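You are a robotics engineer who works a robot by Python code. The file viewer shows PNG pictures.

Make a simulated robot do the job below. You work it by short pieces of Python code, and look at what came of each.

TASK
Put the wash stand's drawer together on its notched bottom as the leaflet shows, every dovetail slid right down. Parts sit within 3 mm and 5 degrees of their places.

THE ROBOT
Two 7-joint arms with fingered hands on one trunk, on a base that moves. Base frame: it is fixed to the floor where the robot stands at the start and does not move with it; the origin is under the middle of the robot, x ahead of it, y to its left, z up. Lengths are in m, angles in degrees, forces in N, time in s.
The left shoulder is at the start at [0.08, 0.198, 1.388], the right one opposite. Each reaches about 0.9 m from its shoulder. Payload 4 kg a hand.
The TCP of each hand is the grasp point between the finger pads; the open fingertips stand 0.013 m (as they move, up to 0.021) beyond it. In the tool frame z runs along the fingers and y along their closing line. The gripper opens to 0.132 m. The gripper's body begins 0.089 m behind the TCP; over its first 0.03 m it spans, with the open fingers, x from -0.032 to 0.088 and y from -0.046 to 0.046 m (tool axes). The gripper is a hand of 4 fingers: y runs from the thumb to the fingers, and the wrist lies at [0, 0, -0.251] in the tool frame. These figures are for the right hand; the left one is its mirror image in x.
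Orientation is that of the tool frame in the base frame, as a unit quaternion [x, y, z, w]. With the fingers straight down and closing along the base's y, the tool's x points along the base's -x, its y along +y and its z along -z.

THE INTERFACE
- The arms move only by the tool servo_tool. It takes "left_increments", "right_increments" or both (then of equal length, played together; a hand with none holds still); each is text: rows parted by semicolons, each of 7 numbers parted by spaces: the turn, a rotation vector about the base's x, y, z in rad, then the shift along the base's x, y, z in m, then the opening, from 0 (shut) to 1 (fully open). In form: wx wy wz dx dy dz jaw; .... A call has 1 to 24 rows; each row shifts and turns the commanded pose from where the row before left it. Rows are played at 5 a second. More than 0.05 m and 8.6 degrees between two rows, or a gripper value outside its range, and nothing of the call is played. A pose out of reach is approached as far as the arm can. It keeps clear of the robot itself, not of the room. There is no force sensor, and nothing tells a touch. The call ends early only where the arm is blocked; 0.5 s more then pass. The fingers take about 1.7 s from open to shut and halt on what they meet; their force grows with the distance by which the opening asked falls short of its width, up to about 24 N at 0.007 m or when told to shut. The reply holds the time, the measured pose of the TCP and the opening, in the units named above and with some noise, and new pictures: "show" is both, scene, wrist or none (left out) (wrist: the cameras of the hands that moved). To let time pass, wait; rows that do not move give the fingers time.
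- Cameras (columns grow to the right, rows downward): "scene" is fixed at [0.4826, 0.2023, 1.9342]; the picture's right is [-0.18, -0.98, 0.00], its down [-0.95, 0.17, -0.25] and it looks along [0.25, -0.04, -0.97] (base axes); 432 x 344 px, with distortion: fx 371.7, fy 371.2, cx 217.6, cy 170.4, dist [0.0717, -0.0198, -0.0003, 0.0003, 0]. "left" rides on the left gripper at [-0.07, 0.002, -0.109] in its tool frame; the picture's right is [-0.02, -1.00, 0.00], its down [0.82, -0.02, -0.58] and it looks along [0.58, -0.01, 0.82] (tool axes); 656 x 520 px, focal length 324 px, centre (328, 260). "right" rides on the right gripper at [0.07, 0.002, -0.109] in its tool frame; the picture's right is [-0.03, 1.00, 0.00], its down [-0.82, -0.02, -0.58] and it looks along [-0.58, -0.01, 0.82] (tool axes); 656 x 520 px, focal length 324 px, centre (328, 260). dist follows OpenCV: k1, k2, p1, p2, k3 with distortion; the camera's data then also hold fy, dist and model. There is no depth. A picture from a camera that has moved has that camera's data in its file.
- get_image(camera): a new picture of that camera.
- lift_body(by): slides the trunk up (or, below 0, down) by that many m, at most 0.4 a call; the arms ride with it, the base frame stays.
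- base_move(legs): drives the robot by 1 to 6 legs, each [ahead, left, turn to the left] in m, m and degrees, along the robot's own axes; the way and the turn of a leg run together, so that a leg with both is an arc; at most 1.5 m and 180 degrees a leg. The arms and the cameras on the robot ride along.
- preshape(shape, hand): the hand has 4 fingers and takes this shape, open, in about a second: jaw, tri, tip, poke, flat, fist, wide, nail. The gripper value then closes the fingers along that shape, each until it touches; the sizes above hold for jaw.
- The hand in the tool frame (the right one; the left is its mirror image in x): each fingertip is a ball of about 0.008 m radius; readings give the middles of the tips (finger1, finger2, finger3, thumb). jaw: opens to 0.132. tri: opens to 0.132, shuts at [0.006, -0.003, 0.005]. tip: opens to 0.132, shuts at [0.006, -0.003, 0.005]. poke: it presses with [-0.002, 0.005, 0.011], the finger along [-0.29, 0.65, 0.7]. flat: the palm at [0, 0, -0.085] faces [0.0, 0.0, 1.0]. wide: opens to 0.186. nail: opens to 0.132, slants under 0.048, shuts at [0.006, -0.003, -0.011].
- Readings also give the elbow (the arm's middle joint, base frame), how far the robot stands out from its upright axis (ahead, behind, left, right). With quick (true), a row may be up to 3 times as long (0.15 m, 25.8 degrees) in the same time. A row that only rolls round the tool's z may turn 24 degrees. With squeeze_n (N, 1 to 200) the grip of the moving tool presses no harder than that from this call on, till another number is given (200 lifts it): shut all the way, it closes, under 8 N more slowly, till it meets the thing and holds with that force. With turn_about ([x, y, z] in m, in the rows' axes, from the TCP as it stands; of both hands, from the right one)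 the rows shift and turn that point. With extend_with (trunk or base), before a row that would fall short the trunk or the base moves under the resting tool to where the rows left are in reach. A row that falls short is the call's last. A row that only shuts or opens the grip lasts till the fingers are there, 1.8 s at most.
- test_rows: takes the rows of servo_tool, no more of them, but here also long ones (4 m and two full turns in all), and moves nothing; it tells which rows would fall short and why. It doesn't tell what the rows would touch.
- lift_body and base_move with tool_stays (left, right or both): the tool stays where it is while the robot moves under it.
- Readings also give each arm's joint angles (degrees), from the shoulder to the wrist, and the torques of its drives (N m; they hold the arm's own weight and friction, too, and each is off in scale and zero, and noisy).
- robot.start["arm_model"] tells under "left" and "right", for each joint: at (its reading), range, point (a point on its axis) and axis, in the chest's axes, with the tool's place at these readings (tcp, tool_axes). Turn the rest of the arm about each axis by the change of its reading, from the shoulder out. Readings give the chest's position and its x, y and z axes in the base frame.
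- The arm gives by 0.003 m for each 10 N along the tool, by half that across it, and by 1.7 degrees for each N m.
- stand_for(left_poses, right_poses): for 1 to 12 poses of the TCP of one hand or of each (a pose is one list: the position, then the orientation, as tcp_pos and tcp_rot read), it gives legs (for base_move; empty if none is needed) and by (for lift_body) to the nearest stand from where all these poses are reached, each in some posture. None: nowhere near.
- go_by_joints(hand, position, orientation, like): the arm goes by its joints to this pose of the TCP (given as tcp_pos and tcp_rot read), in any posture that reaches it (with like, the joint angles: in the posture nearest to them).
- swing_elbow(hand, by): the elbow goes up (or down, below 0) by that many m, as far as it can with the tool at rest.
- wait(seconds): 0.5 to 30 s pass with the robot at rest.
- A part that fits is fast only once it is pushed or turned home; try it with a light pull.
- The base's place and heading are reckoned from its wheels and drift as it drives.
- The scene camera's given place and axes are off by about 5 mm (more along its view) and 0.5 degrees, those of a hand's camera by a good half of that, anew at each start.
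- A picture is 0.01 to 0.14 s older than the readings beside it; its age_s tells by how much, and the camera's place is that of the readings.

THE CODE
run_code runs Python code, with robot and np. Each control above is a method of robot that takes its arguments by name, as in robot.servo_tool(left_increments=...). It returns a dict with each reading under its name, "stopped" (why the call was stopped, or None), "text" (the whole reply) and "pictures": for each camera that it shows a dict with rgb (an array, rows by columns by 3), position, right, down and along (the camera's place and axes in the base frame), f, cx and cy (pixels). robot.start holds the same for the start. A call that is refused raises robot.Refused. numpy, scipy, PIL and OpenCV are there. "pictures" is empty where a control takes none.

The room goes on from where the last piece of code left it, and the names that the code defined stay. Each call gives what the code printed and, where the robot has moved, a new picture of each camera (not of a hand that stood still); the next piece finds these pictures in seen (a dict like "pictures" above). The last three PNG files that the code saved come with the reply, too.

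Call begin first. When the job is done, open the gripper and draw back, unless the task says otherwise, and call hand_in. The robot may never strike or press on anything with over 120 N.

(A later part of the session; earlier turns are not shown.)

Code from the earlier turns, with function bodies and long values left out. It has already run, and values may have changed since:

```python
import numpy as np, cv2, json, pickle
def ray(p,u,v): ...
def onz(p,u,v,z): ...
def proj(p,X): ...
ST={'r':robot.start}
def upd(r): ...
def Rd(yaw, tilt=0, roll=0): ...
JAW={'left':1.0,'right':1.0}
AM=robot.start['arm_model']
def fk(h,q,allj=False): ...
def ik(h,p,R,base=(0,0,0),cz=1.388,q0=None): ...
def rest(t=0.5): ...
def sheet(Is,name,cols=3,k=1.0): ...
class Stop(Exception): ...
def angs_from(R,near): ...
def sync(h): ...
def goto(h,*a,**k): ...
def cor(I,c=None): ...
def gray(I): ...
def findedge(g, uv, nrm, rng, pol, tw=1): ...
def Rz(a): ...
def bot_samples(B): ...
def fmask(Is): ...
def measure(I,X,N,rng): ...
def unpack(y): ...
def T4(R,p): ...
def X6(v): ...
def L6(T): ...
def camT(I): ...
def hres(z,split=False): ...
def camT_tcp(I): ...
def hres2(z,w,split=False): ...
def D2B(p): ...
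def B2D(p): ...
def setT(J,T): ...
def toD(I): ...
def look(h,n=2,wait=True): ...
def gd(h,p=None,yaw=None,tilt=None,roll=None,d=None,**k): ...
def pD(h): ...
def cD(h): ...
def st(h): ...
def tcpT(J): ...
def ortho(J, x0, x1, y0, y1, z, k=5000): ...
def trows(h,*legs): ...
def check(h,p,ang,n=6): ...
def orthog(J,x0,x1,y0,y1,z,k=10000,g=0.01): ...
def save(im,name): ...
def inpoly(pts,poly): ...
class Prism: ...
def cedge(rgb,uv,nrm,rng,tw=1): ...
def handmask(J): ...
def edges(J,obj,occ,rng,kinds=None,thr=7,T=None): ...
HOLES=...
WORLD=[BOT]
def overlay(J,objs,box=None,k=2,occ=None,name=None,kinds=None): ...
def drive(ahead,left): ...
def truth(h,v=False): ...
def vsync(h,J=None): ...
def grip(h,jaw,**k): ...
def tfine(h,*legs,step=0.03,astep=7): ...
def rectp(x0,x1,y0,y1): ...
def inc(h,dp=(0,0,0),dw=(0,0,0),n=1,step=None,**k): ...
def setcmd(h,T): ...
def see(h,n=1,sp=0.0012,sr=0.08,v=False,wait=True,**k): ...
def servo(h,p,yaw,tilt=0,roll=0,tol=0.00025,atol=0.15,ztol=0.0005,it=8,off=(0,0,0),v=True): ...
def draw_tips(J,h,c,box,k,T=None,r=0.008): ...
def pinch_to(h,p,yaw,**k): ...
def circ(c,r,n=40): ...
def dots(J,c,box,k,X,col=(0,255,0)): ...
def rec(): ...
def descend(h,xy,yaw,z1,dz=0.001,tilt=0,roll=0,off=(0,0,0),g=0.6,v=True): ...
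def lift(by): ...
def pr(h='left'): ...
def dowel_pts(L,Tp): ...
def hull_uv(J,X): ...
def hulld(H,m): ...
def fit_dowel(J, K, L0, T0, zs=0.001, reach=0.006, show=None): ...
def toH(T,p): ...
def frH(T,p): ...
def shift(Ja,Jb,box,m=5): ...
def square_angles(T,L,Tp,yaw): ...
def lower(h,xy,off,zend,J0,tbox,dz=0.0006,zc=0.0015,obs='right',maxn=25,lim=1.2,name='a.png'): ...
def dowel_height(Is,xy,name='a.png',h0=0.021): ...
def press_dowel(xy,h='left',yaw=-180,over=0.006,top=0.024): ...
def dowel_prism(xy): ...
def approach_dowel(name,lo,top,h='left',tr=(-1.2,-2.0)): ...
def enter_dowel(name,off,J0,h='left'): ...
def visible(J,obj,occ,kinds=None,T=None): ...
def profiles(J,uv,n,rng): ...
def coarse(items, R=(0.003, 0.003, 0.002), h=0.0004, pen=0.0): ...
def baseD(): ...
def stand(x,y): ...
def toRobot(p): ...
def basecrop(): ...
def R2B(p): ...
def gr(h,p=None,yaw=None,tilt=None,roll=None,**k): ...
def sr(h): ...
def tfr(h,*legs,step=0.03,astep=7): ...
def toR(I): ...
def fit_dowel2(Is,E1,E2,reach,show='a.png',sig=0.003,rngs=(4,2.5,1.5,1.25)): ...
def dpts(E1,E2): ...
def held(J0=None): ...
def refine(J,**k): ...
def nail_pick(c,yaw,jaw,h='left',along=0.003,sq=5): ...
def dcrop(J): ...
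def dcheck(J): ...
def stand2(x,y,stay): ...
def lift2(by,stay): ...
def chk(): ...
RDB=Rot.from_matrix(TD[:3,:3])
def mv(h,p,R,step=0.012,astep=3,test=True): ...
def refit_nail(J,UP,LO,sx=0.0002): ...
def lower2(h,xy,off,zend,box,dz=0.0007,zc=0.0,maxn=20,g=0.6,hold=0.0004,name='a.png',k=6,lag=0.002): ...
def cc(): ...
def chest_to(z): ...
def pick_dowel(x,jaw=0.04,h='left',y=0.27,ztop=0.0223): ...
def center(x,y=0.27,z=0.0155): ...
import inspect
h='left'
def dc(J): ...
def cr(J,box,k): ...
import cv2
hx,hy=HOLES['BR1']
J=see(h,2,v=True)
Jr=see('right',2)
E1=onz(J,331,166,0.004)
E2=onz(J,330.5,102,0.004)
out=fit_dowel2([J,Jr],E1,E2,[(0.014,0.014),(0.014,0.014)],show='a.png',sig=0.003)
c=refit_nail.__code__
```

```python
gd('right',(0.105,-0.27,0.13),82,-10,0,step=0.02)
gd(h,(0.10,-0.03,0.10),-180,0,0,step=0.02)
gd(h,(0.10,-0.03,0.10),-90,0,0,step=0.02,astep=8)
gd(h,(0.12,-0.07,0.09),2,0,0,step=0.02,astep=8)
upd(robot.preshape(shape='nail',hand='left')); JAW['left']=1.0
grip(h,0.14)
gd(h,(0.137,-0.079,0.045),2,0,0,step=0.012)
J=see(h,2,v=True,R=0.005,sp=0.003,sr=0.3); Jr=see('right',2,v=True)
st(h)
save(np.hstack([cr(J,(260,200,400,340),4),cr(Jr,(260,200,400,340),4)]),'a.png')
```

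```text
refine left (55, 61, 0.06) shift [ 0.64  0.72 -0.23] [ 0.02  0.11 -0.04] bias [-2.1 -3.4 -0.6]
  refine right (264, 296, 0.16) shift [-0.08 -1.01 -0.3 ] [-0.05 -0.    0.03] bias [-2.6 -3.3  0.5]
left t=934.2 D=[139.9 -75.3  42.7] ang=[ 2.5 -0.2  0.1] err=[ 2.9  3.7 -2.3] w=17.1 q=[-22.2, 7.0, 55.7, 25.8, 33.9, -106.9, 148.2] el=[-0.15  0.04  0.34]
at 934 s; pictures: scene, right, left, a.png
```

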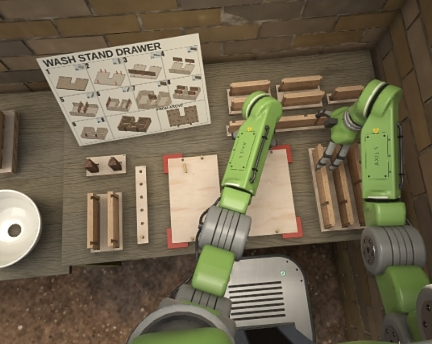

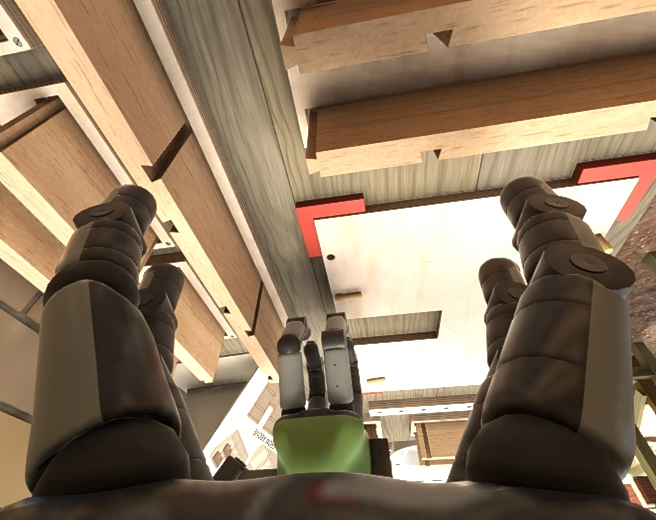

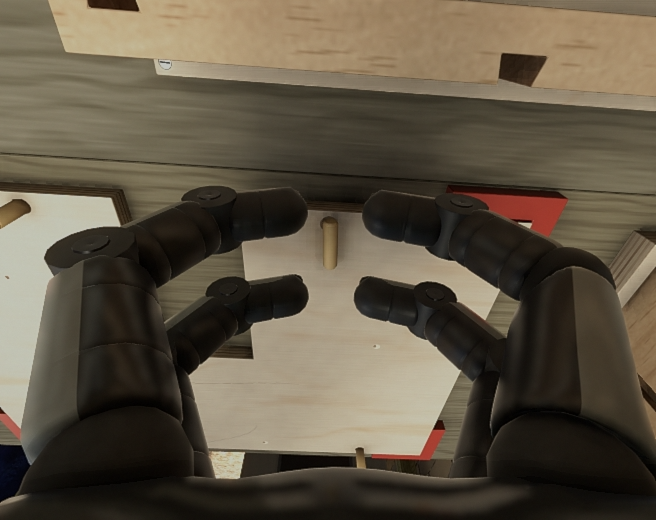

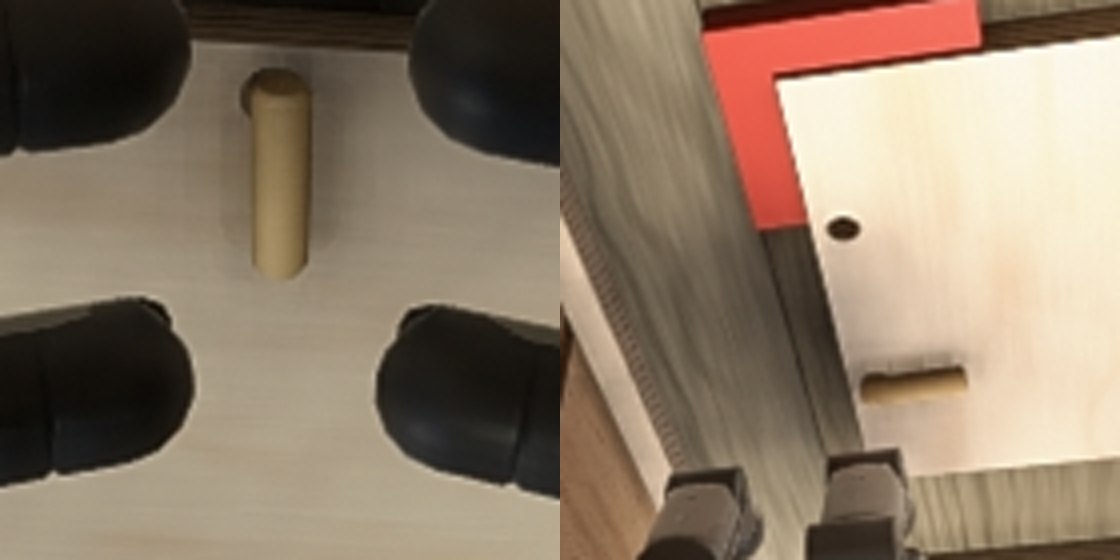

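```python
E1=onz(J,330.5,221,0.004); E2=onz(J,330,268,0.004); print(E1,E2)
cdw=np.array([0.112,-0.0803,0.0])
out=nail_pick(cdw,2.0,0.004,along=0.006)
st(h)
```

```text
[ 0.1265 -0.0787  0.004 ] [ 0.0968 -0.0805  0.004 ]
Traceback (most recent call last):
  File "code108", line 3, in <module>
    out=nail_pick(cdw,2.0,0.004,along=0.006)
ValueError: operands could not be broadcast together with shapes (4,) (3,)
at 934 s; pictures: none, as the robot has not moved
```

```python
cdw=np.array([0.1118,-0.0799])
out=nail_pick(cdw,2.8,0.004,along=0.006)
st(h)
```

```text
servo 0 [ 0.61  0.21 -2.72] [ 0.1   0.15 -0.1 ] (17, 26, 0.15)
  servo 3 [-0.41  1.46 -0.29] [ 0.14  0.07 -0.12] (17, 26, 0.17)
  cmd 4.0 [-1.   0.9  3.5] [-11.  -11.3 -10.7  -9.8] [14.43, 11.04, 6.64]
  cmd 0.0 [-1.1 -0.2 -0.5] [-11.  -11.3 -10.7  -9.8] [14.64, 11.4, 6.17]
  cmd -2.0 [ 0.1  0.5 -2.7] [-11.  -11.3 -10.7  -9.8] [14.05, 10.38, 6.35]
  cmd -3.5 [-0.3 -0.7 -3.8] [-11.  -11.3 -10.7  -9.8] [13.76, 10.29, 5.6]
[[-0.0181, 0.0054, -0.0114], [0.0188, 0.0097, -0.0106], [0.0181, -0.0098, -0.0111], [-0.0178, -0.0069, -0.0114]]
[[-0.0181, 0.0054, -0.0114], [0.0188, 0.0097, -0.0106], [0.0174, -0.0084, -0.0115], [-0.0178, -0.0069, -0.0114]]
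left t=949.0 D=[138.8 -77.2  11.3] ang=[ 3.3  0.  -0.1] err=[ 2.4  2.6 -0.6] w=0.3 q=[-22.3, 9.5, 50.1, 24.2, 31.1, -100.9, 146.3] el=[-0.14  0.03  0.33]
at 949 s; pictures: scene, left, a.png
```

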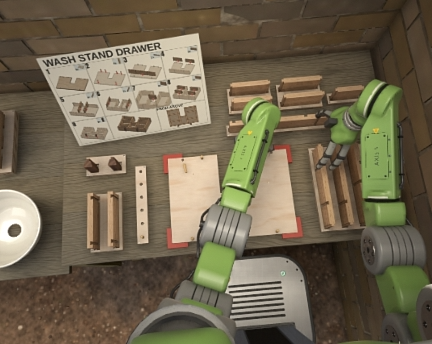

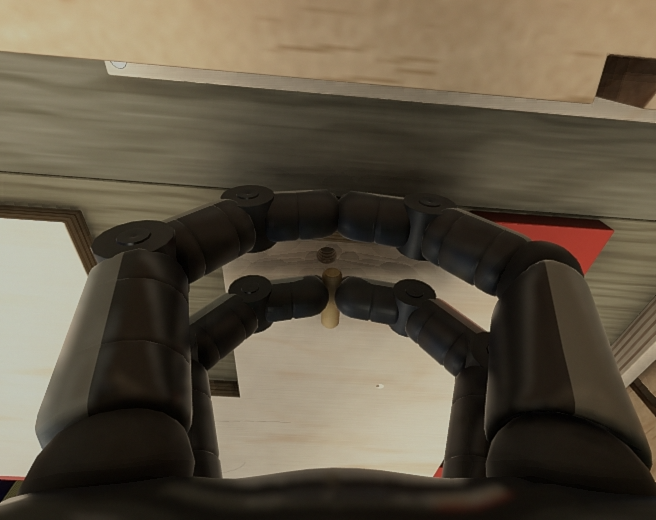

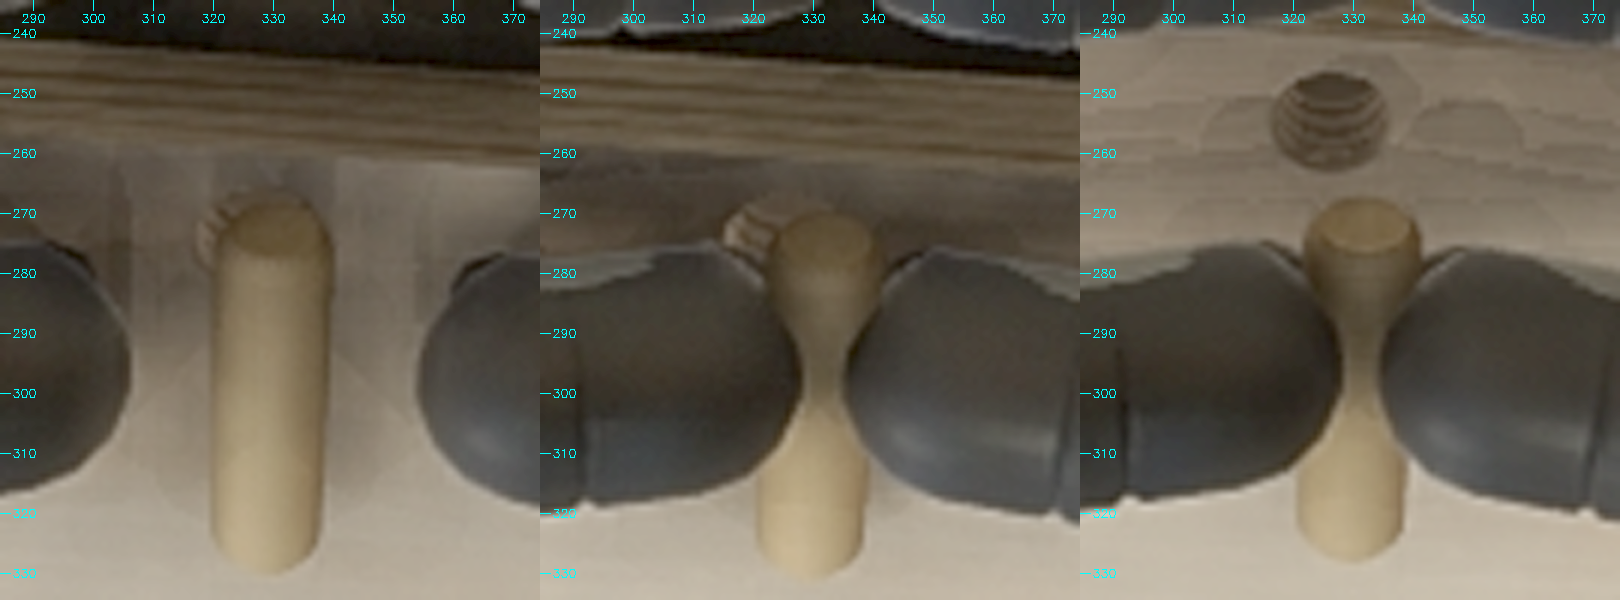

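```python
inc(h,(0,0,0.08),step=0.008)
J=see(h,2,v=True)
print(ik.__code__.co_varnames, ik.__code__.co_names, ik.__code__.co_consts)
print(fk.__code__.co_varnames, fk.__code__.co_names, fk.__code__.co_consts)
q=ST['r']['left_joints'] if 'left_joints' in ST['r'] else None
print([k for k in ST['r'].keys()])
```

```text
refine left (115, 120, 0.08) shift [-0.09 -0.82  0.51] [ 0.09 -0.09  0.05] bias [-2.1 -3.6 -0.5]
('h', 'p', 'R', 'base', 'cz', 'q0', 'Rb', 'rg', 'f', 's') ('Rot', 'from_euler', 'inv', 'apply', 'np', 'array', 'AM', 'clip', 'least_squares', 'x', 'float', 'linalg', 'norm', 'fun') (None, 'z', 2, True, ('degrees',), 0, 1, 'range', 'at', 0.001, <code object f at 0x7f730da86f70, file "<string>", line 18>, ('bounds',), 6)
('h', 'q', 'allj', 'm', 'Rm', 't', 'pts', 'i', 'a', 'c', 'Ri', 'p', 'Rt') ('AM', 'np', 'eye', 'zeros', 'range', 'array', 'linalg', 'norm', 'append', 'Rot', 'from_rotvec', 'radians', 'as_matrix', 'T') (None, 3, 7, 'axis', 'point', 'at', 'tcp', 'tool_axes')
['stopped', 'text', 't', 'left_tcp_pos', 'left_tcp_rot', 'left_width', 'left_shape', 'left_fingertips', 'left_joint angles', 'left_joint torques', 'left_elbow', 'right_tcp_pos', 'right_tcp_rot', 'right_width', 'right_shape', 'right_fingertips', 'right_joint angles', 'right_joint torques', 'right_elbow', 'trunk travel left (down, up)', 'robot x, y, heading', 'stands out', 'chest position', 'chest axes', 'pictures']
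at 952 s; pictures: scene, left
```

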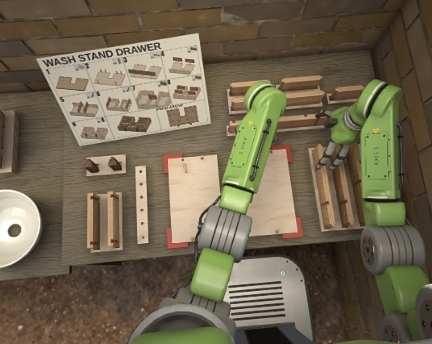

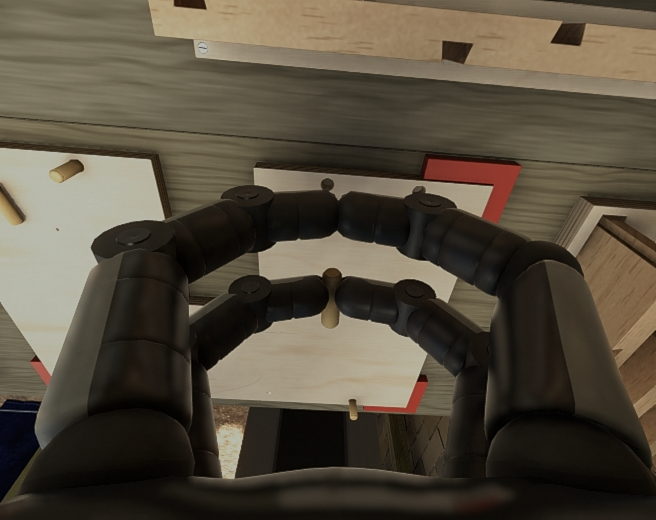

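```python
from scipy.optimize import least_squares
from scipy.spatial.transform import Rotation as Rot
q=np.array(ST['r']['left_joint angles'])
o=fk('left',q,True); print([np.round(np.array(x),3) for x in o]); print(ST['r']['chest position'],baseD(),ST['r']['trunk travel left (down, up)']); st('left')
def ikD(h,pD,R,bx,by,cz,q0,w=0.0005):
    c=np.array([bx,by,cz-0.8308]); Rm=R.as_matrix(); rg=np.array(AM[h]['range'],float)
    def f(q):
        o=fk(h,q); p,Rt=o[0],o[1]
        Rt=Rt.as_matrix() if hasattr(Rt,'as_matrix') else Rt
        return np.r_[(p+c-pD)*10,Rot.from_matrix(Rt@Rm.T).as_rotvec(),w*np.radians(q-q0)]
    s=least_squares(f,np.clip(q0,rg[:,0]+1e-3,rg[:,1]-1e-3),bounds=(rg[:,0],rg[:,1]))
    pts=np.array(fk(h,s.x,True)[2])+c
    return s.x,np.linalg.norm(s.fun[:6]),pts
LOg=np.array([0.038,0,-0.0047])
for yaw in (-12,-22):
  R_=Rd(yaw,-85); p=np.array([*HOLES['BR2'],-0.004])-R_.apply(LOg)
  for bx,by in ((-0.46,-0.10),(-0.50,-0.10),(-0.46,-0.05)):
    for cz in (1.385,1.3,1.2,1.1):
        qq,e,pts=ikD('left',p,R_,bx,by,cz,q)
        print(yaw,bx,by,cz,'%.4f'%e,np.round(qq),np.round(pts[[2,3,5]],3).tolist())
```

```text
[array([ 0.532,  0.011, -0.455]), array([[-0.999, -0.048,  0.002],
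       [-0.048,  0.999,  0.001],
       [-0.003,  0.001, -1.   ]]), array([[ 0.078,  0.197,  0.1  ],
       [ 0.078,  0.197,  0.   ],
       [ 0.091,  0.192, -0.167],
       [ 0.248,  0.127, -0.192],
       [ 0.341,  0.089, -0.22 ],
       [ 0.532,  0.01 , -0.204],
       [ 0.532,  0.01 , -0.274]])]
[0.2843, 0.0765, 1.3802] [-0.397  -0.0906] [-0.791, 0.049]
left t=951.9 D=[138.4 -76.3  92.3] ang=[ 3.1  0.  -0.1] err=[2.  3.5 0.4] w=0.3 q=[-22.4, 4.6, 65.0, 24.8, 38.5, -115.8, 153.7] el=[-0.15  0.04  0.36]
-12 -0.46 -0.1 1.385 0.2265 [-31.   7. -12.  82. -70. -18. 172.] [[-0.365, 0.087, 0.388], [-0.347, 0.076, 0.217], [-0.101, -0.073, 0.111]]
-12 -0.46 -0.1 1.3 0.0777 [-34.   4. -12.  94. -68. -24. 172.] [[-0.372, 0.091, 0.302], [-0.363, 0.085, 0.131], [-0.111, -0.082, 0.074]]
-12 -0.46 -0.1 1.2 0.0000 [-35. -21.  36.  81. -57. -29. 162.] [[-0.431, 0.132, 0.213], [-0.367, 0.087, 0.06], [-0.115, -0.088, 0.055]]
-12 -0.46 -0.1 1.1 0.0000 [-35. -27.  51.  86. -33. -40. 141.] [[-0.444, 0.14, 0.12], [-0.36, 0.082, -0.018], [-0.115, -0.088, 0.055]]
-12 -0.5 -0.1 1.385 0.2284 [-28.  13. -12.  74. -72. -14. 172.] [[-0.388, 0.079, 0.391], [-0.354, 0.061, 0.224], [-0.102, -0.075, 0.112]]
-12 -0.5 -0.1 1.3 0.0729 [-30.  10. -12.  88. -70. -20. 172.] [[-0.397, 0.083, 0.304], [-0.372, 0.068, 0.135], [-0.112, -0.083, 0.073]]
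-12 -0.5 -0.1 1.2 0.0000 [-31. -14.  34.  76. -55. -25. 158.] [[-0.456, 0.118, 0.206], [-0.378, 0.071, 0.061], [-0.115, -0.088, 0.055]]
-12 -0.5 -0.1 1.1 0.0000 [-31. -21.  52.  78. -30. -36. 136.] [[-0.472, 0.128, 0.112], [-0.371, 0.067, -0.013], [-0.115, -0.088, 0.055]]
-12 -0.46 -0.05 1.385 0.2581 [-37.  11. -12.  78. -66. -23. 172.] [[-0.355, 0.127, 0.39], [-0.328, 0.106, 0.222], [-0.098, -0.068, 0.117]]
-12 -0.46 -0.05 1.3 0.1091 [-40.   9. -12.  90. -65. -30. 172.] [[-0.362, 0.131, 0.304], [-0.342, 0.115, 0.134], [-0.109, -0.078, 0.081]]
-12 -0.46 -0.05 1.2 0.0000 [-41. -16.  38.  73. -63. -36. 171.] [[-0.417, 0.178, 0.208], [-0.345, 0.115, 0.066], [-0.115, -0.088, 0.055]]
-12 -0.46 -0.05 1.1 0.0000 [-41. -21.  52.  79. -41. -44. 150.] [[-0.427, 0.187, 0.113], [-0.339, 0.11, -0.013], [-0.115, -0.088, 0.055]]
-22 -0.46 -0.1 1.385 0.0000 [-27.  -7.  26.  40.   5.  30.  72.] [[-0.399, 0.106, 0.388], [-0.319, 0.065, 0.242], [-0.102, -0.048, 0.055]]
-22 -0.46 -0.1 1.3 0.0000 [-27. -26.  53.  44.  18.  17.  65.] [[-0.446, 0.131, 0.318], [-0.349, 0.08, 0.186], [-0.102, -0.048, 0.055]]
-22 -0.46 -0.1 1.2 0.0000 [-27. -25.  41.  79. -26. -13. 122.] [[-0.445, 0.13, 0.218], [-0.375, 0.094, 0.065], [-0.102, -0.048, 0.055]]
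-22 -0.46 -0.1 1.1 0.0000 [-27. -30.  54.  86.  -5. -30. 109.] [[-0.457, 0.136, 0.124], [-0.368, 0.09, -0.015], [-0.102, -0.048, 0.055]]
-22 -0.5 -0.1 1.385 0.0000 [-24.   4.  19.  35.  -2.  31.  77.] [[-0.411, 0.092, 0.387], [-0.321, 0.052, 0.247], [-0.102, -0.048, 0.055]]
-22 -0.5 -0.1 1.3 0.0000 [-24. -15.  42.  46.   9.  13.  75.] [[-0.46, 0.115, 0.307], [-0.36, 0.069, 0.175], [-0.102, -0.048, 0.055]]
-22 -0.5 -0.1 1.2 0.0000 [-24. -21.  46.  68. -14. -10. 109.] [[-0.476, 0.122, 0.212], [-0.382, 0.079, 0.075], [-0.102, -0.048, 0.055]]
-22 -0.5 -0.1 1.1 0.0000 [-24. -24.  54.  78.   1. -28. 103.] [[-0.483, 0.125, 0.115], [-0.376, 0.076, -0.01], [-0.102, -0.048, 0.055]]
-22 -0.46 -0.05 1.385 0.0000 [-35.  -1.  27.  31.  17.  35.  59.] [[-0.383, 0.148, 0.387], [-0.296, 0.087, 0.252], [-0.102, -0.048, 0.055]]
-22 -0.46 -0.05 1.3 0.0506 [-34.   7. -12.  90. -74. -14. 172.] [[-0.365, 0.136, 0.303], [-0.348, 0.124, 0.132], [-0.1, -0.045, 0.068]]
-22 -0.46 -0.05 1.2 0.0000 [-35. -17.  34.  79. -45. -20. 145.] [[-0.423, 0.176, 0.209], [-0.354, 0.128, 0.059], [-0.102, -0.048, 0.055]]
-22 -0.46 -0.05 1.1 0.0000 [-35. -25.  53.  81. -20. -32. 125.] [[-0.439, 0.187, 0.117], [-0.348, 0.124, -0.014], [-0.102, -0.048, 0.055]]
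at 952 s; pictures: none, as the robot has not moved
```

```python
vsync(h,J)
gd('right',(0.0,-0.27,0.14),82,-10,0,step=0.02)
stand(-0.46,-0.10)
sync('left'); sync('right')
gd(h,(0.05,-0.08,0.12),-29,0,0,step=0.015,astep=5); st(h)
for tl in (-20,-40):
    R_=Rd(-29,tl); wr=np.array([-0.09,0.012,0]); 
    p=np.array([0.07,-0.09,0.125])
    mv(h,p,R_,step=0.015,astep=4); st(h)
J=see(h,1,v=True,R=0.007,sp=0.003,sr=0.3)
```

```text
base at [-0.4624 -0.1032] [0.2157, 0.0727, -5.5] None
left t=957.3 D=[ 54.3 -80.1 118.9] ang=[-29.    0.1  -0.1] err=[ 4.3 -0.1 -1.1] w=0.3 q=[-22.5, -2.4, 71.4, 30.1, 42.7, -123.2, 125.7] el=[-0.23  0.04  0.36]
left t=958.8 D=[ 75.6 -89.8 123.4] ang=[-29.1 -19.7   0.1] err=[ 5.6  0.2 -1.6] w=0.3 q=[-21.2, -18.4, 71.9, 50.4, 34.5, -101.8, 113.4] el=[-0.29  0.06  0.32]
left t=960.3 D=[ 74.4 -88.9 123.7] ang=[-29.2 -40.1   0. ] err=[ 4.4  1.1 -1.3] w=0.2 q=[-19.2, -33.9, 65.9, 69.8, 28.1, -73.5, 99.0] el=[-0.36  0.09  0.29]
  refine left (43, 45, 0.04) shift [-1.64 -0.1   0.16] [ 0.06  0.04 -0.03] bias [-3.4 -3.6 -0.4]
at 961 s; pictures: scene, right, left
```

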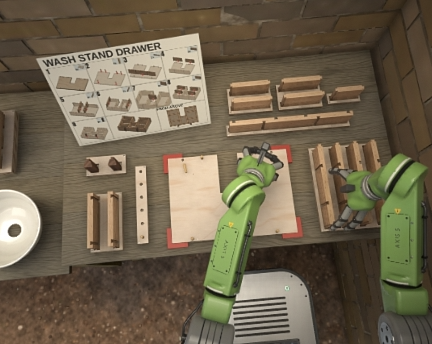

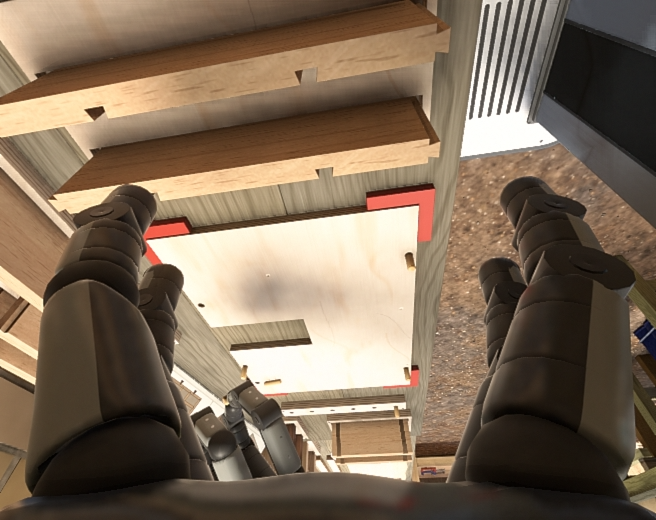

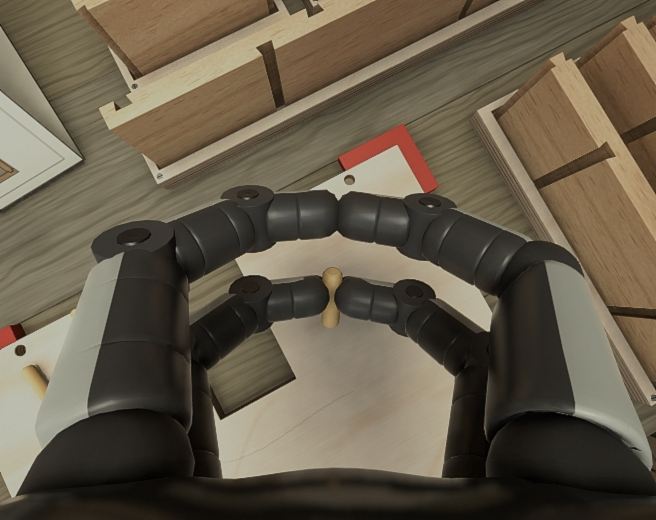

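```python
bx,by=baseD(); cz=ST['r']['chest position'][2]
Rt=Rd(-24,-85); pt=np.array([0.10,-0.12,0.125])
qt,e,pts=ikD('left',pt,Rt,bx,by,cz,np.array([-24,-20,40,35,5,30,72.]),w=0.002); print(np.round(qt),e,np.round(pts,3))
q0=np.array(ST['r']['left_joint angles']); c=np.array([bx,by,cz-0.8308])
for s in np.linspace(0,1,6):
    o=fk('left',q0+(qt-q0)*s,True); print(np.round(o[0]+c,3),np.round(o[1][:,2],2),np.round(o[2][5]+c,3))
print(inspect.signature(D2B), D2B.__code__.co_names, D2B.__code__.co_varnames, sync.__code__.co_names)
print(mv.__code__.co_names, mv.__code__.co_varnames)
```

```text
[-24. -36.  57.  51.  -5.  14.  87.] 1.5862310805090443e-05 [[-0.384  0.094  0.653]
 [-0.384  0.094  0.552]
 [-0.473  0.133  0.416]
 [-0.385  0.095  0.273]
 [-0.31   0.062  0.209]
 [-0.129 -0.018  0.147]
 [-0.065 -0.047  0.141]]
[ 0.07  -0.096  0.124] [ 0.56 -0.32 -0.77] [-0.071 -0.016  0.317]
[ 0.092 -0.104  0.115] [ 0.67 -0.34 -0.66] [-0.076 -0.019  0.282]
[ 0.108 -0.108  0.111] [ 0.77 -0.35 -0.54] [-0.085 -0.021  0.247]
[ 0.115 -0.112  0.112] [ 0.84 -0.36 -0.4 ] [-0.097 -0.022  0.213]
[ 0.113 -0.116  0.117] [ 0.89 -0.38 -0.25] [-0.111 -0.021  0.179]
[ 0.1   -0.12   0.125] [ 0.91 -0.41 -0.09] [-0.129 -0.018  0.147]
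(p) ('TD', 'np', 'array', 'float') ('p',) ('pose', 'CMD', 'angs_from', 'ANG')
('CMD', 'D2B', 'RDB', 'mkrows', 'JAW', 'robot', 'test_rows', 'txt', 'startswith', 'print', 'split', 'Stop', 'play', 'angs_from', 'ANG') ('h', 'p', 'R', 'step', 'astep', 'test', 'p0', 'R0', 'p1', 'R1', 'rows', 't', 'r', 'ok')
at 961 s; pictures: none, as the robot has not moved
```

```python
def gj(h,pD,R,like):
    r=robot.go_by_joints(hand=h,position=[float(x) for x in D2B(pD)],orientation=[float(x) for x in (RDB*R).as_quat()],like=[float(x) for x in like])
    upd(r); sync(h); 
    if r['stopped']: print('stopped',r['stopped'])
    return r
gj(h,pt,Rt,qt); st(h)
J=see(h,1,v=True,R=0.005,sp=0.003,sr=0.3)
gd('right',(-0.02,-0.26,0.11),88,-30,0,step=0.015,astep=4); st('right')
Jr=see('right',2,v=True,R=0.007,sp=0.003,sr=0.3)
```

```text
left t=963.1 D=[ 101.2 -120.1  125.1] ang=[-24.4 -84.8  -0.5] err=[0. 0. 0.] w=0.2 q=[-24.9, -32.2, 50.1, 55.3, -1.0, 13.5, 84.2] el=[-0.39  0.1   0.27]
  refine left (22, 22, 0.08) shift [-0.28 -0.12 -0.5 ] [ 0.04  0.01 -0.07] bias [-3.4 -3.6 -0.4]
right t=965.8 D=[ -15.6 -258.3  108.8] ang=[ 88.  -29.9  -0.2] err=[ 4.4  1.7 -1.2] w=132.0 q=[13.8, -22.5, 58.5, 70.0, 156.0, 141.6, -56.7] el=[-0.32 -0.31  0.28]
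  refine right (283, 285, 0.12) shift [-1.34  0.93 -0.86] [ 0.1  -0.01 -0.02] bias [-3.7 -2.6 -0.2]
at 966 s; pictures: scene, right, left
```

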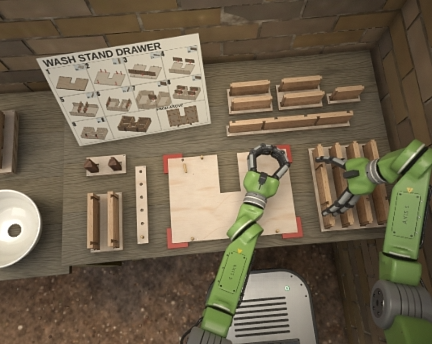

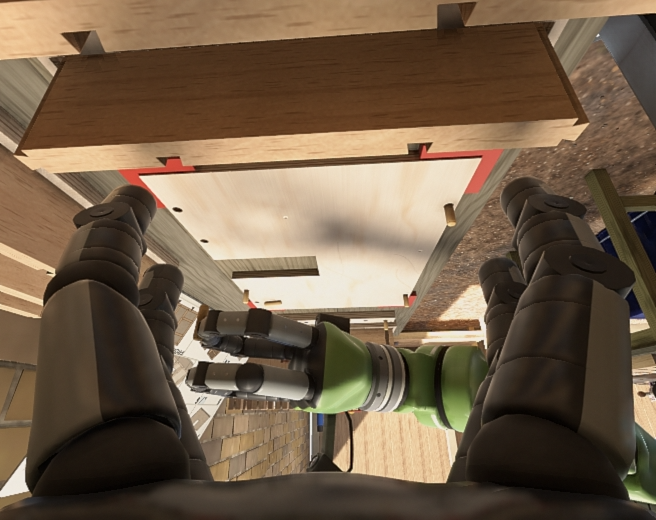

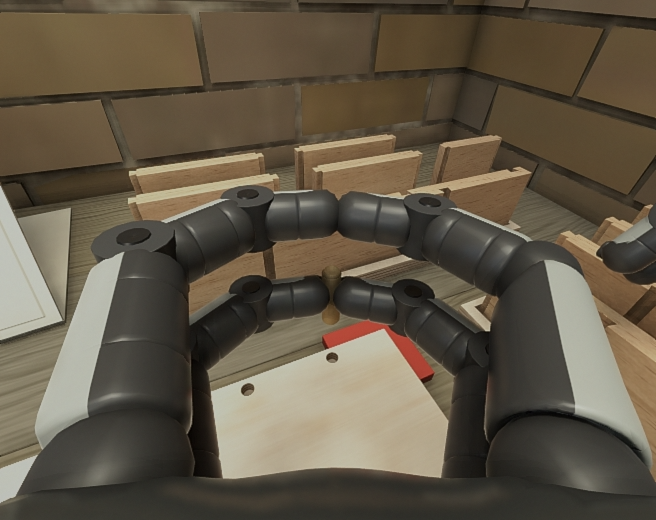

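```python
T=tcpT(J)
def onplaneT(Jc,u,v,T,y=0.0):
    o=np.array(Jc['position']); d=np.array(ray(Jc,u,v)); 
    if d.ndim>1: d=d[-1]
    oh=toH(T,o); dh=T[:3,:3].T@d
    s=(y-oh[1])/dh[1]; return oh+s*dh
print(ray(Jr,300,300), Jr['position'])
im=cr(Jr,(180,290,500,440),4)
# draw tool-x grid on centre plane
for xx in (0.0,0.03,0.04,0.05):
    P=np.array([frH(T,(xx,0,z)) for z in np.linspace(-0.30,0.0,31)])
    uv=(np.array([proj(Jr,p) for p in P]).reshape(-1,2)+0.5-[180,290])*4
    cv2.polylines(im,[uv.astype(np.int32)],False,(255,0,0) if xx==0 else (0,255,255),1)
    for k in range(0,31,5): cv2.circle(im,tuple(int(a) for a in uv[k]),3,(255,255,0),-1)
save(im,'a.png')
```

```text
(array([-0.0258, -0.3755,  0.1659]), array([ 0.1364,  0.9424, -0.3054])) [-0.0258 -0.3755  0.1659]
at 966 s; pictures: a.png
```

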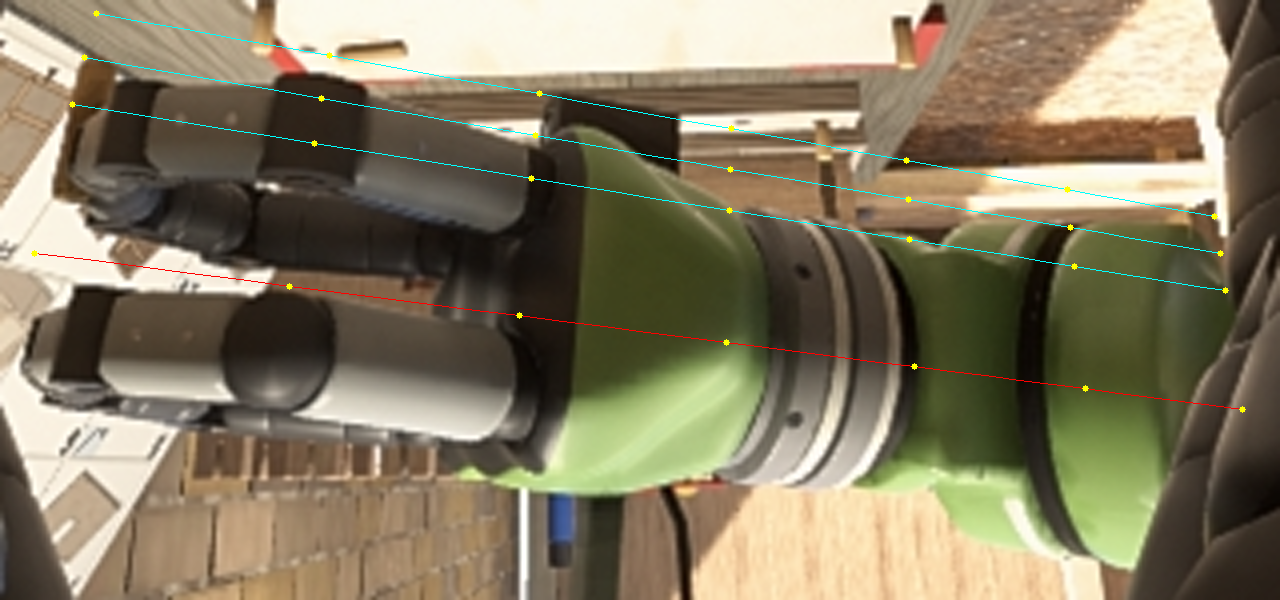

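```python
UPg=np.array([0.0095,0,-0.0045]); LOg=np.array([0.0383,0,-0.0047])
out=refit_nail(J,UPg,LOg); print(out)
q0=np.array(ST['r']['left_joint angles'])
RH=Rd(-42,-84)
for z in (0.08,0.03,-0.004):
    p=np.array([*HOLES['BR1'],z])-RH.apply(LOg)
    q0,e,pts=ikD('left',p,RH,bx,by,cz,q0,w=0.002); print(np.round(q0),'%.4f'%e,np.round(pts[[3,4,5]],3).tolist())
```

```text
(array([ 0.0095,  0.0001, -0.0047]), array([ 0.0383, -0.0005, -0.0036]))
[ -2. -27.  74.  16. -82.  51. 133.] 0.0000 [[-0.312, 0.092, 0.315], [-0.242, 0.089, 0.238], [-0.057, 0.083, 0.144]]
[ -2. -17.  59.  14. -77.  54. 124.] 0.0000 [[-0.292, 0.091, 0.292], [-0.23, 0.089, 0.208], [-0.057, 0.083, 0.094]]
[ -2.  -8.  46.  13. -74.  57. 117.] 0.0000 [[-0.274, 0.09, 0.277], [-0.22, 0.088, 0.189], [-0.057, 0.083, 0.06]]
at 966 s; pictures: b.png
```

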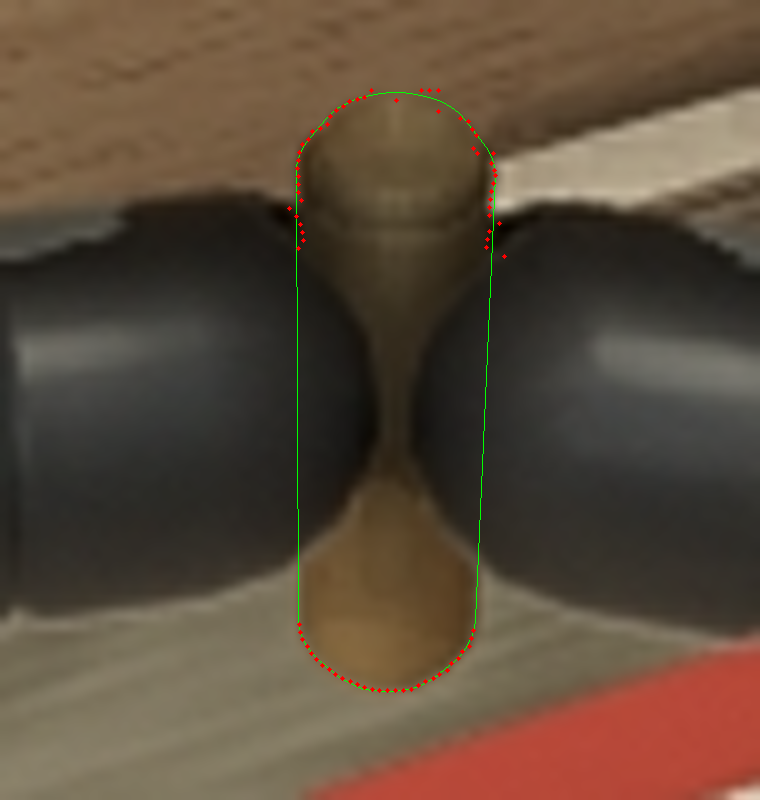

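```python
vsync(h,J); vsync('right',Jr)
hx,hy=HOLES['BR1']; LO=np.array([0.0383,-0.0005,-0.0040]); UP=np.array([0.0095,0.0001,-0.0047])
mv(h,np.array([hx,hy,0.08])-RH.apply(LO),RH,step=0.012,astep=2.5); st(h)
mv(h,np.array([hx,hy,0.03])-RH.apply(LO),RH,step=0.008); st(h)
gd('right',(0.08,-0.24,0.12),85,-20,0,step=0.015,astep=4)
gd('right',(0.105,-0.205,0.075),85,-20,0,step=0.012,astep=4); st('right')
J=see(h,2,v=True,R=0.004,sp=0.002,sr=0.2); Jr=see('right',2,v=True,R=0.004,sp=0.002,sr=0.2)
T=tcpT(J); print(frH(T,LO))
u=proj(Jr,frH(T,LO)); print(u)
u=np.array(u).ravel().astype(int)
save(cr(Jr,(u[0]-50,u[1]-50,u[0]+50,u[1]+50),7),'a.png')
```

```text
left t=968.6 D=[130.9 -79.8 118.3] ang=[-40.6 -84.1   1. ] err=[2.2 3.9 0.6] w=0.2 q=[-2.4, -27.6, 70.3, 22.5, -83.4, 49.5, 136.4] el=[-0.32  0.09  0.3 ]
left t=970.5 D=[129.2 -81.2  68.2] ang=[-41.  -84.    0.6] err=[0.5 2.4 0.5] w=0.2 q=[-2.4, -17.5, 56.4, 19.7, -77.8, 52.6, 126.6] el=[-0.3   0.09  0.28]
right t=974.4 D=[ 106.8 -203.9   75.1] ang=[ 85.7 -20.3   0.2] err=[1.8 1.1 0.1] w=132.0 q=[-0.6, 7.6, 39.3, 52.3, 159.9, 119.1, -32.1] el=[-0.21 -0.29  0.3 ]
  refine left (24, 24, 0.07) shift [ 0.99  0.87 -0.14] [ 0.01 -0.   -0.02] bias [-3.4 -3.6 -0.4]
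  refine right (190, 313, 0.12) shift [ 1.24 -0.91 -0.12] [ 0.09  0.01 -0.08] bias [-2.7 -3.3 -0.3]
[ 0.122  -0.0781  0.031 ]
[[322.9934 300.935 ]]
at 975 s; pictures: scene, right, left, a.png
```

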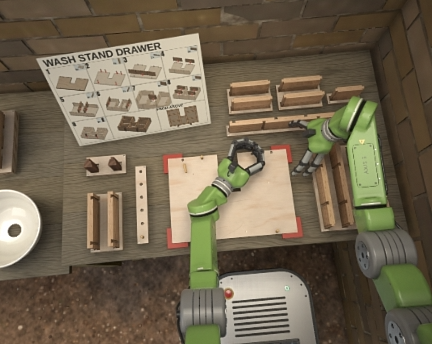

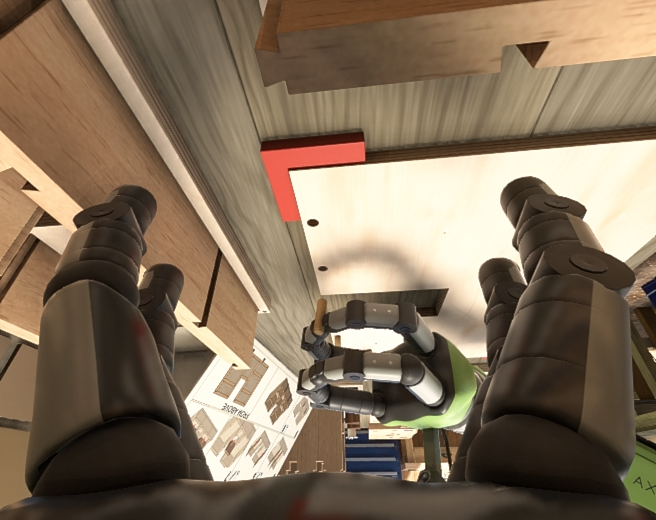

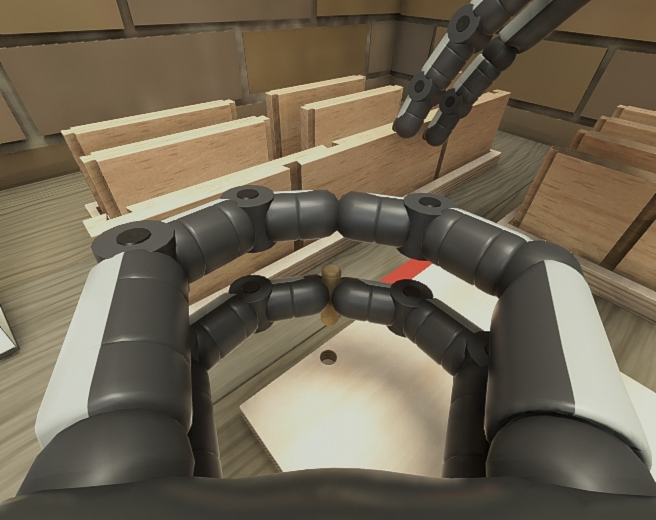

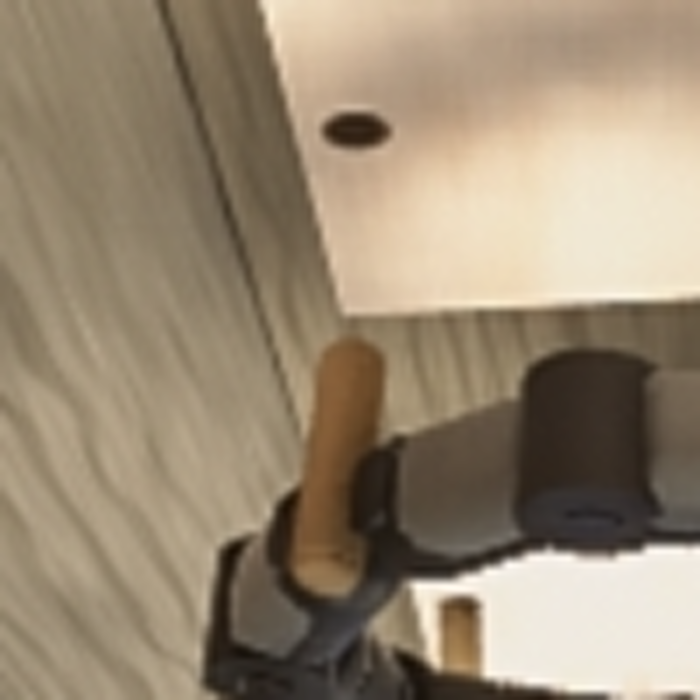

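```python
out=fit_dowel2([J,Jr],frH(T,LO),frH(T,UP),[(0.008,0.002),(0.010,0.002)],show='a.png',sig=0.002,rngs=(3,2,1.5,1.25))
print(out,np.linalg.norm(out[0]-out[1])); print(np.round(toH(T,out[0])*1000,2),np.round(toH(T,out[1])*1000,2))
overlay(J,WORLD,(220,250,460,480),4,name='b.png')
```

```text
(array([ 0.1227, -0.0781,  0.0301]), array([ 0.1253, -0.0804,  0.0586])) 0.028695361249934402
[39.13  0.03 -3.36] [10.44  0.05 -2.88]
at 975 s; pictures: a.png, b.png
```

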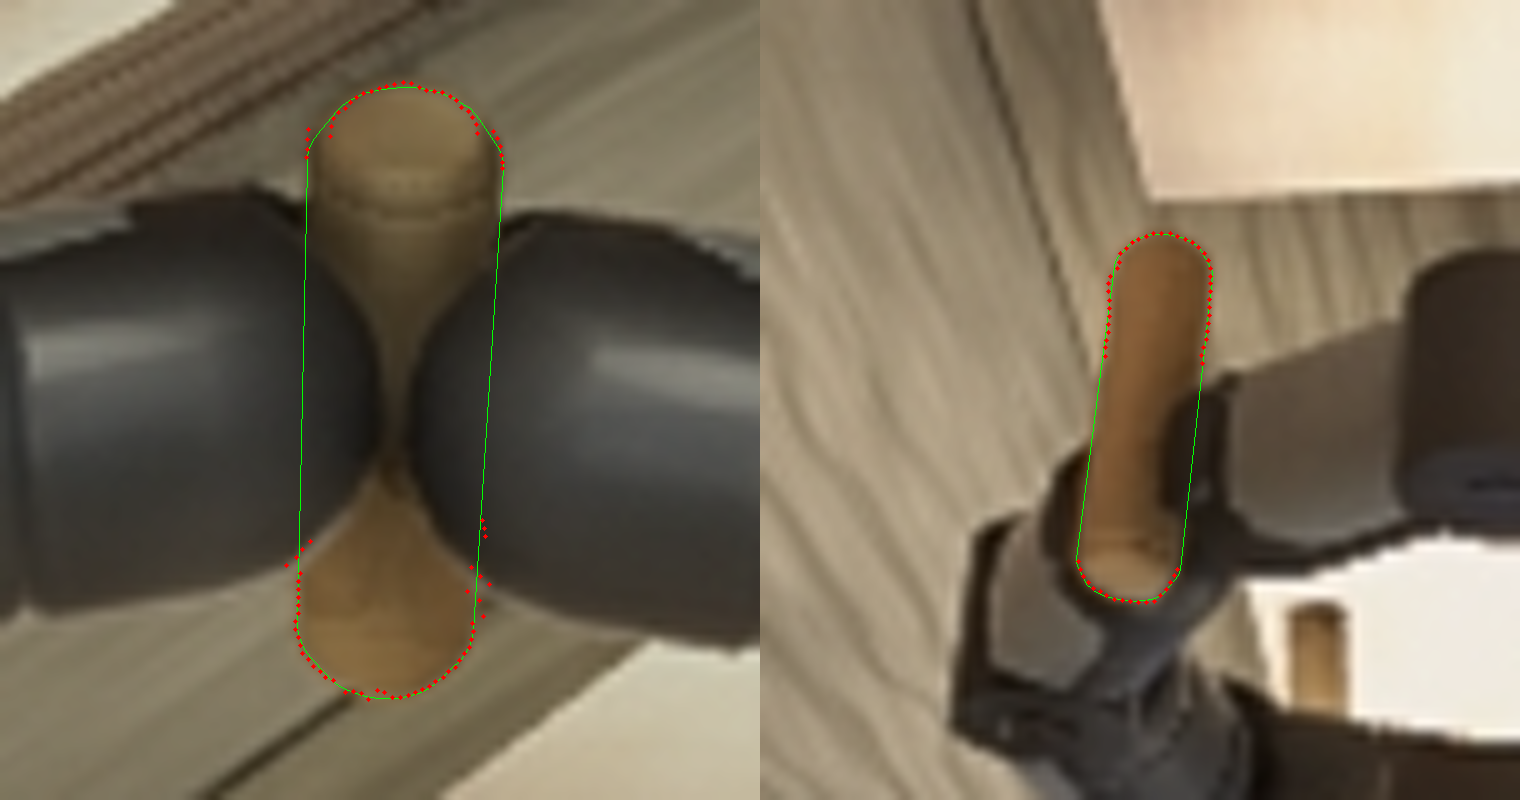

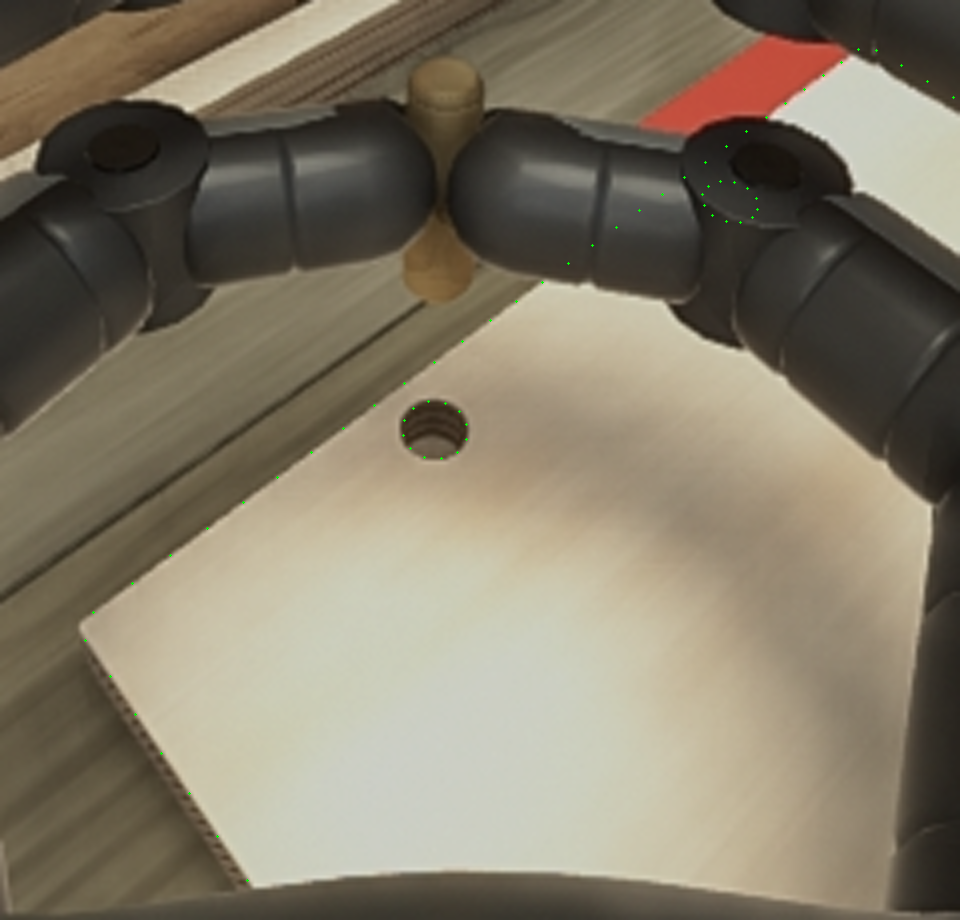

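```python
LO=np.array([0.0391,0.0,-0.0034]); UP=np.array([0.0104,0.0,-0.0029])
vsync(h,J)
RH=Rd(-42,-86)
mv(h,np.array([hx,hy,0.014])-RH.apply(LO),RH,step=0.004,astep=0.7)
out=lower2(h,(hx,hy),LO,0.003,(300,290,360,360),dz=0.001)
J=see(h,2,v=True); Jr=see('right',2,v=True); T=tcpT(J)
out=fit_dowel2([J,Jr],frH(T,LO),frH(T,UP),[(0.004,0.002),(0.010,0.002)],show='b.png',sig=0.001,rngs=(2,1.5,1.25))
print(out,np.linalg.norm(out[0]-out[1])); print(np.round(toH(T,out[0])*1000,2),np.round(toH(T,out[1])*1000,2))
```

```text
[-0.81 -0.18] z 13.59 cmd 13.59 (18, 20, 0.19) [8.99, 8.79, 5.93]
   [-0.7 -0.2] z 12.23 cmd 12.09 (17, 19, 0.16) [8.9, 9.08, 5.63]
   [0.93 0.65] z 10.86 cmd 10.73 (17, 19, 0.24) [8.61, 8.74, 6.06]
   [ 0.49 -0.46] z 9.97 cmd 9.36 (18, 19, 0.12) [9.22, 9.18, 5.32]
   [0.77 0.01] z 9.04 cmd 8.47 (16, 17, 0.13) [9.23, 9.05, 5.69]
   [-0.25  0.1 ] z 7.34 cmd 7.54 (17, 19, 0.16) [9.07, 8.83, 5.7]
   [-0.23  0.13] z 5.47 cmd 5.84 (14, 17, 0.08) [9.03, 8.97, 5.65]
   [0.46 0.05] z 4.03 cmd 3.97 (13, 17, 0.23) [9.27, 9.22, 5.97]
   [ 1.02 -0.1 ] z 2.95 cmd 2.53 (11, 17, 0.14) [9.39, 9.18, 5.76]
  refine left (11, 17, 0.07) shift [0.4  0.62 0.15] [ 0. -0. -0.] bias [-3.4 -3.6 -0.4]
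  refine right (171, 311, 0.15) shift [ 0.12 -0.16  0.12] [-0.03 -0.   -0.01] bias [-2.7 -3.3 -0.2]
(array([ 0.1222, -0.0789,  0.0002]), array([ 0.1239, -0.0807,  0.031 ])) 0.03092095260099619
[41.63  0.15 -2.61] [10.71 -0.   -2.16]
at 987 s; pictures: scene, left, b.png
```

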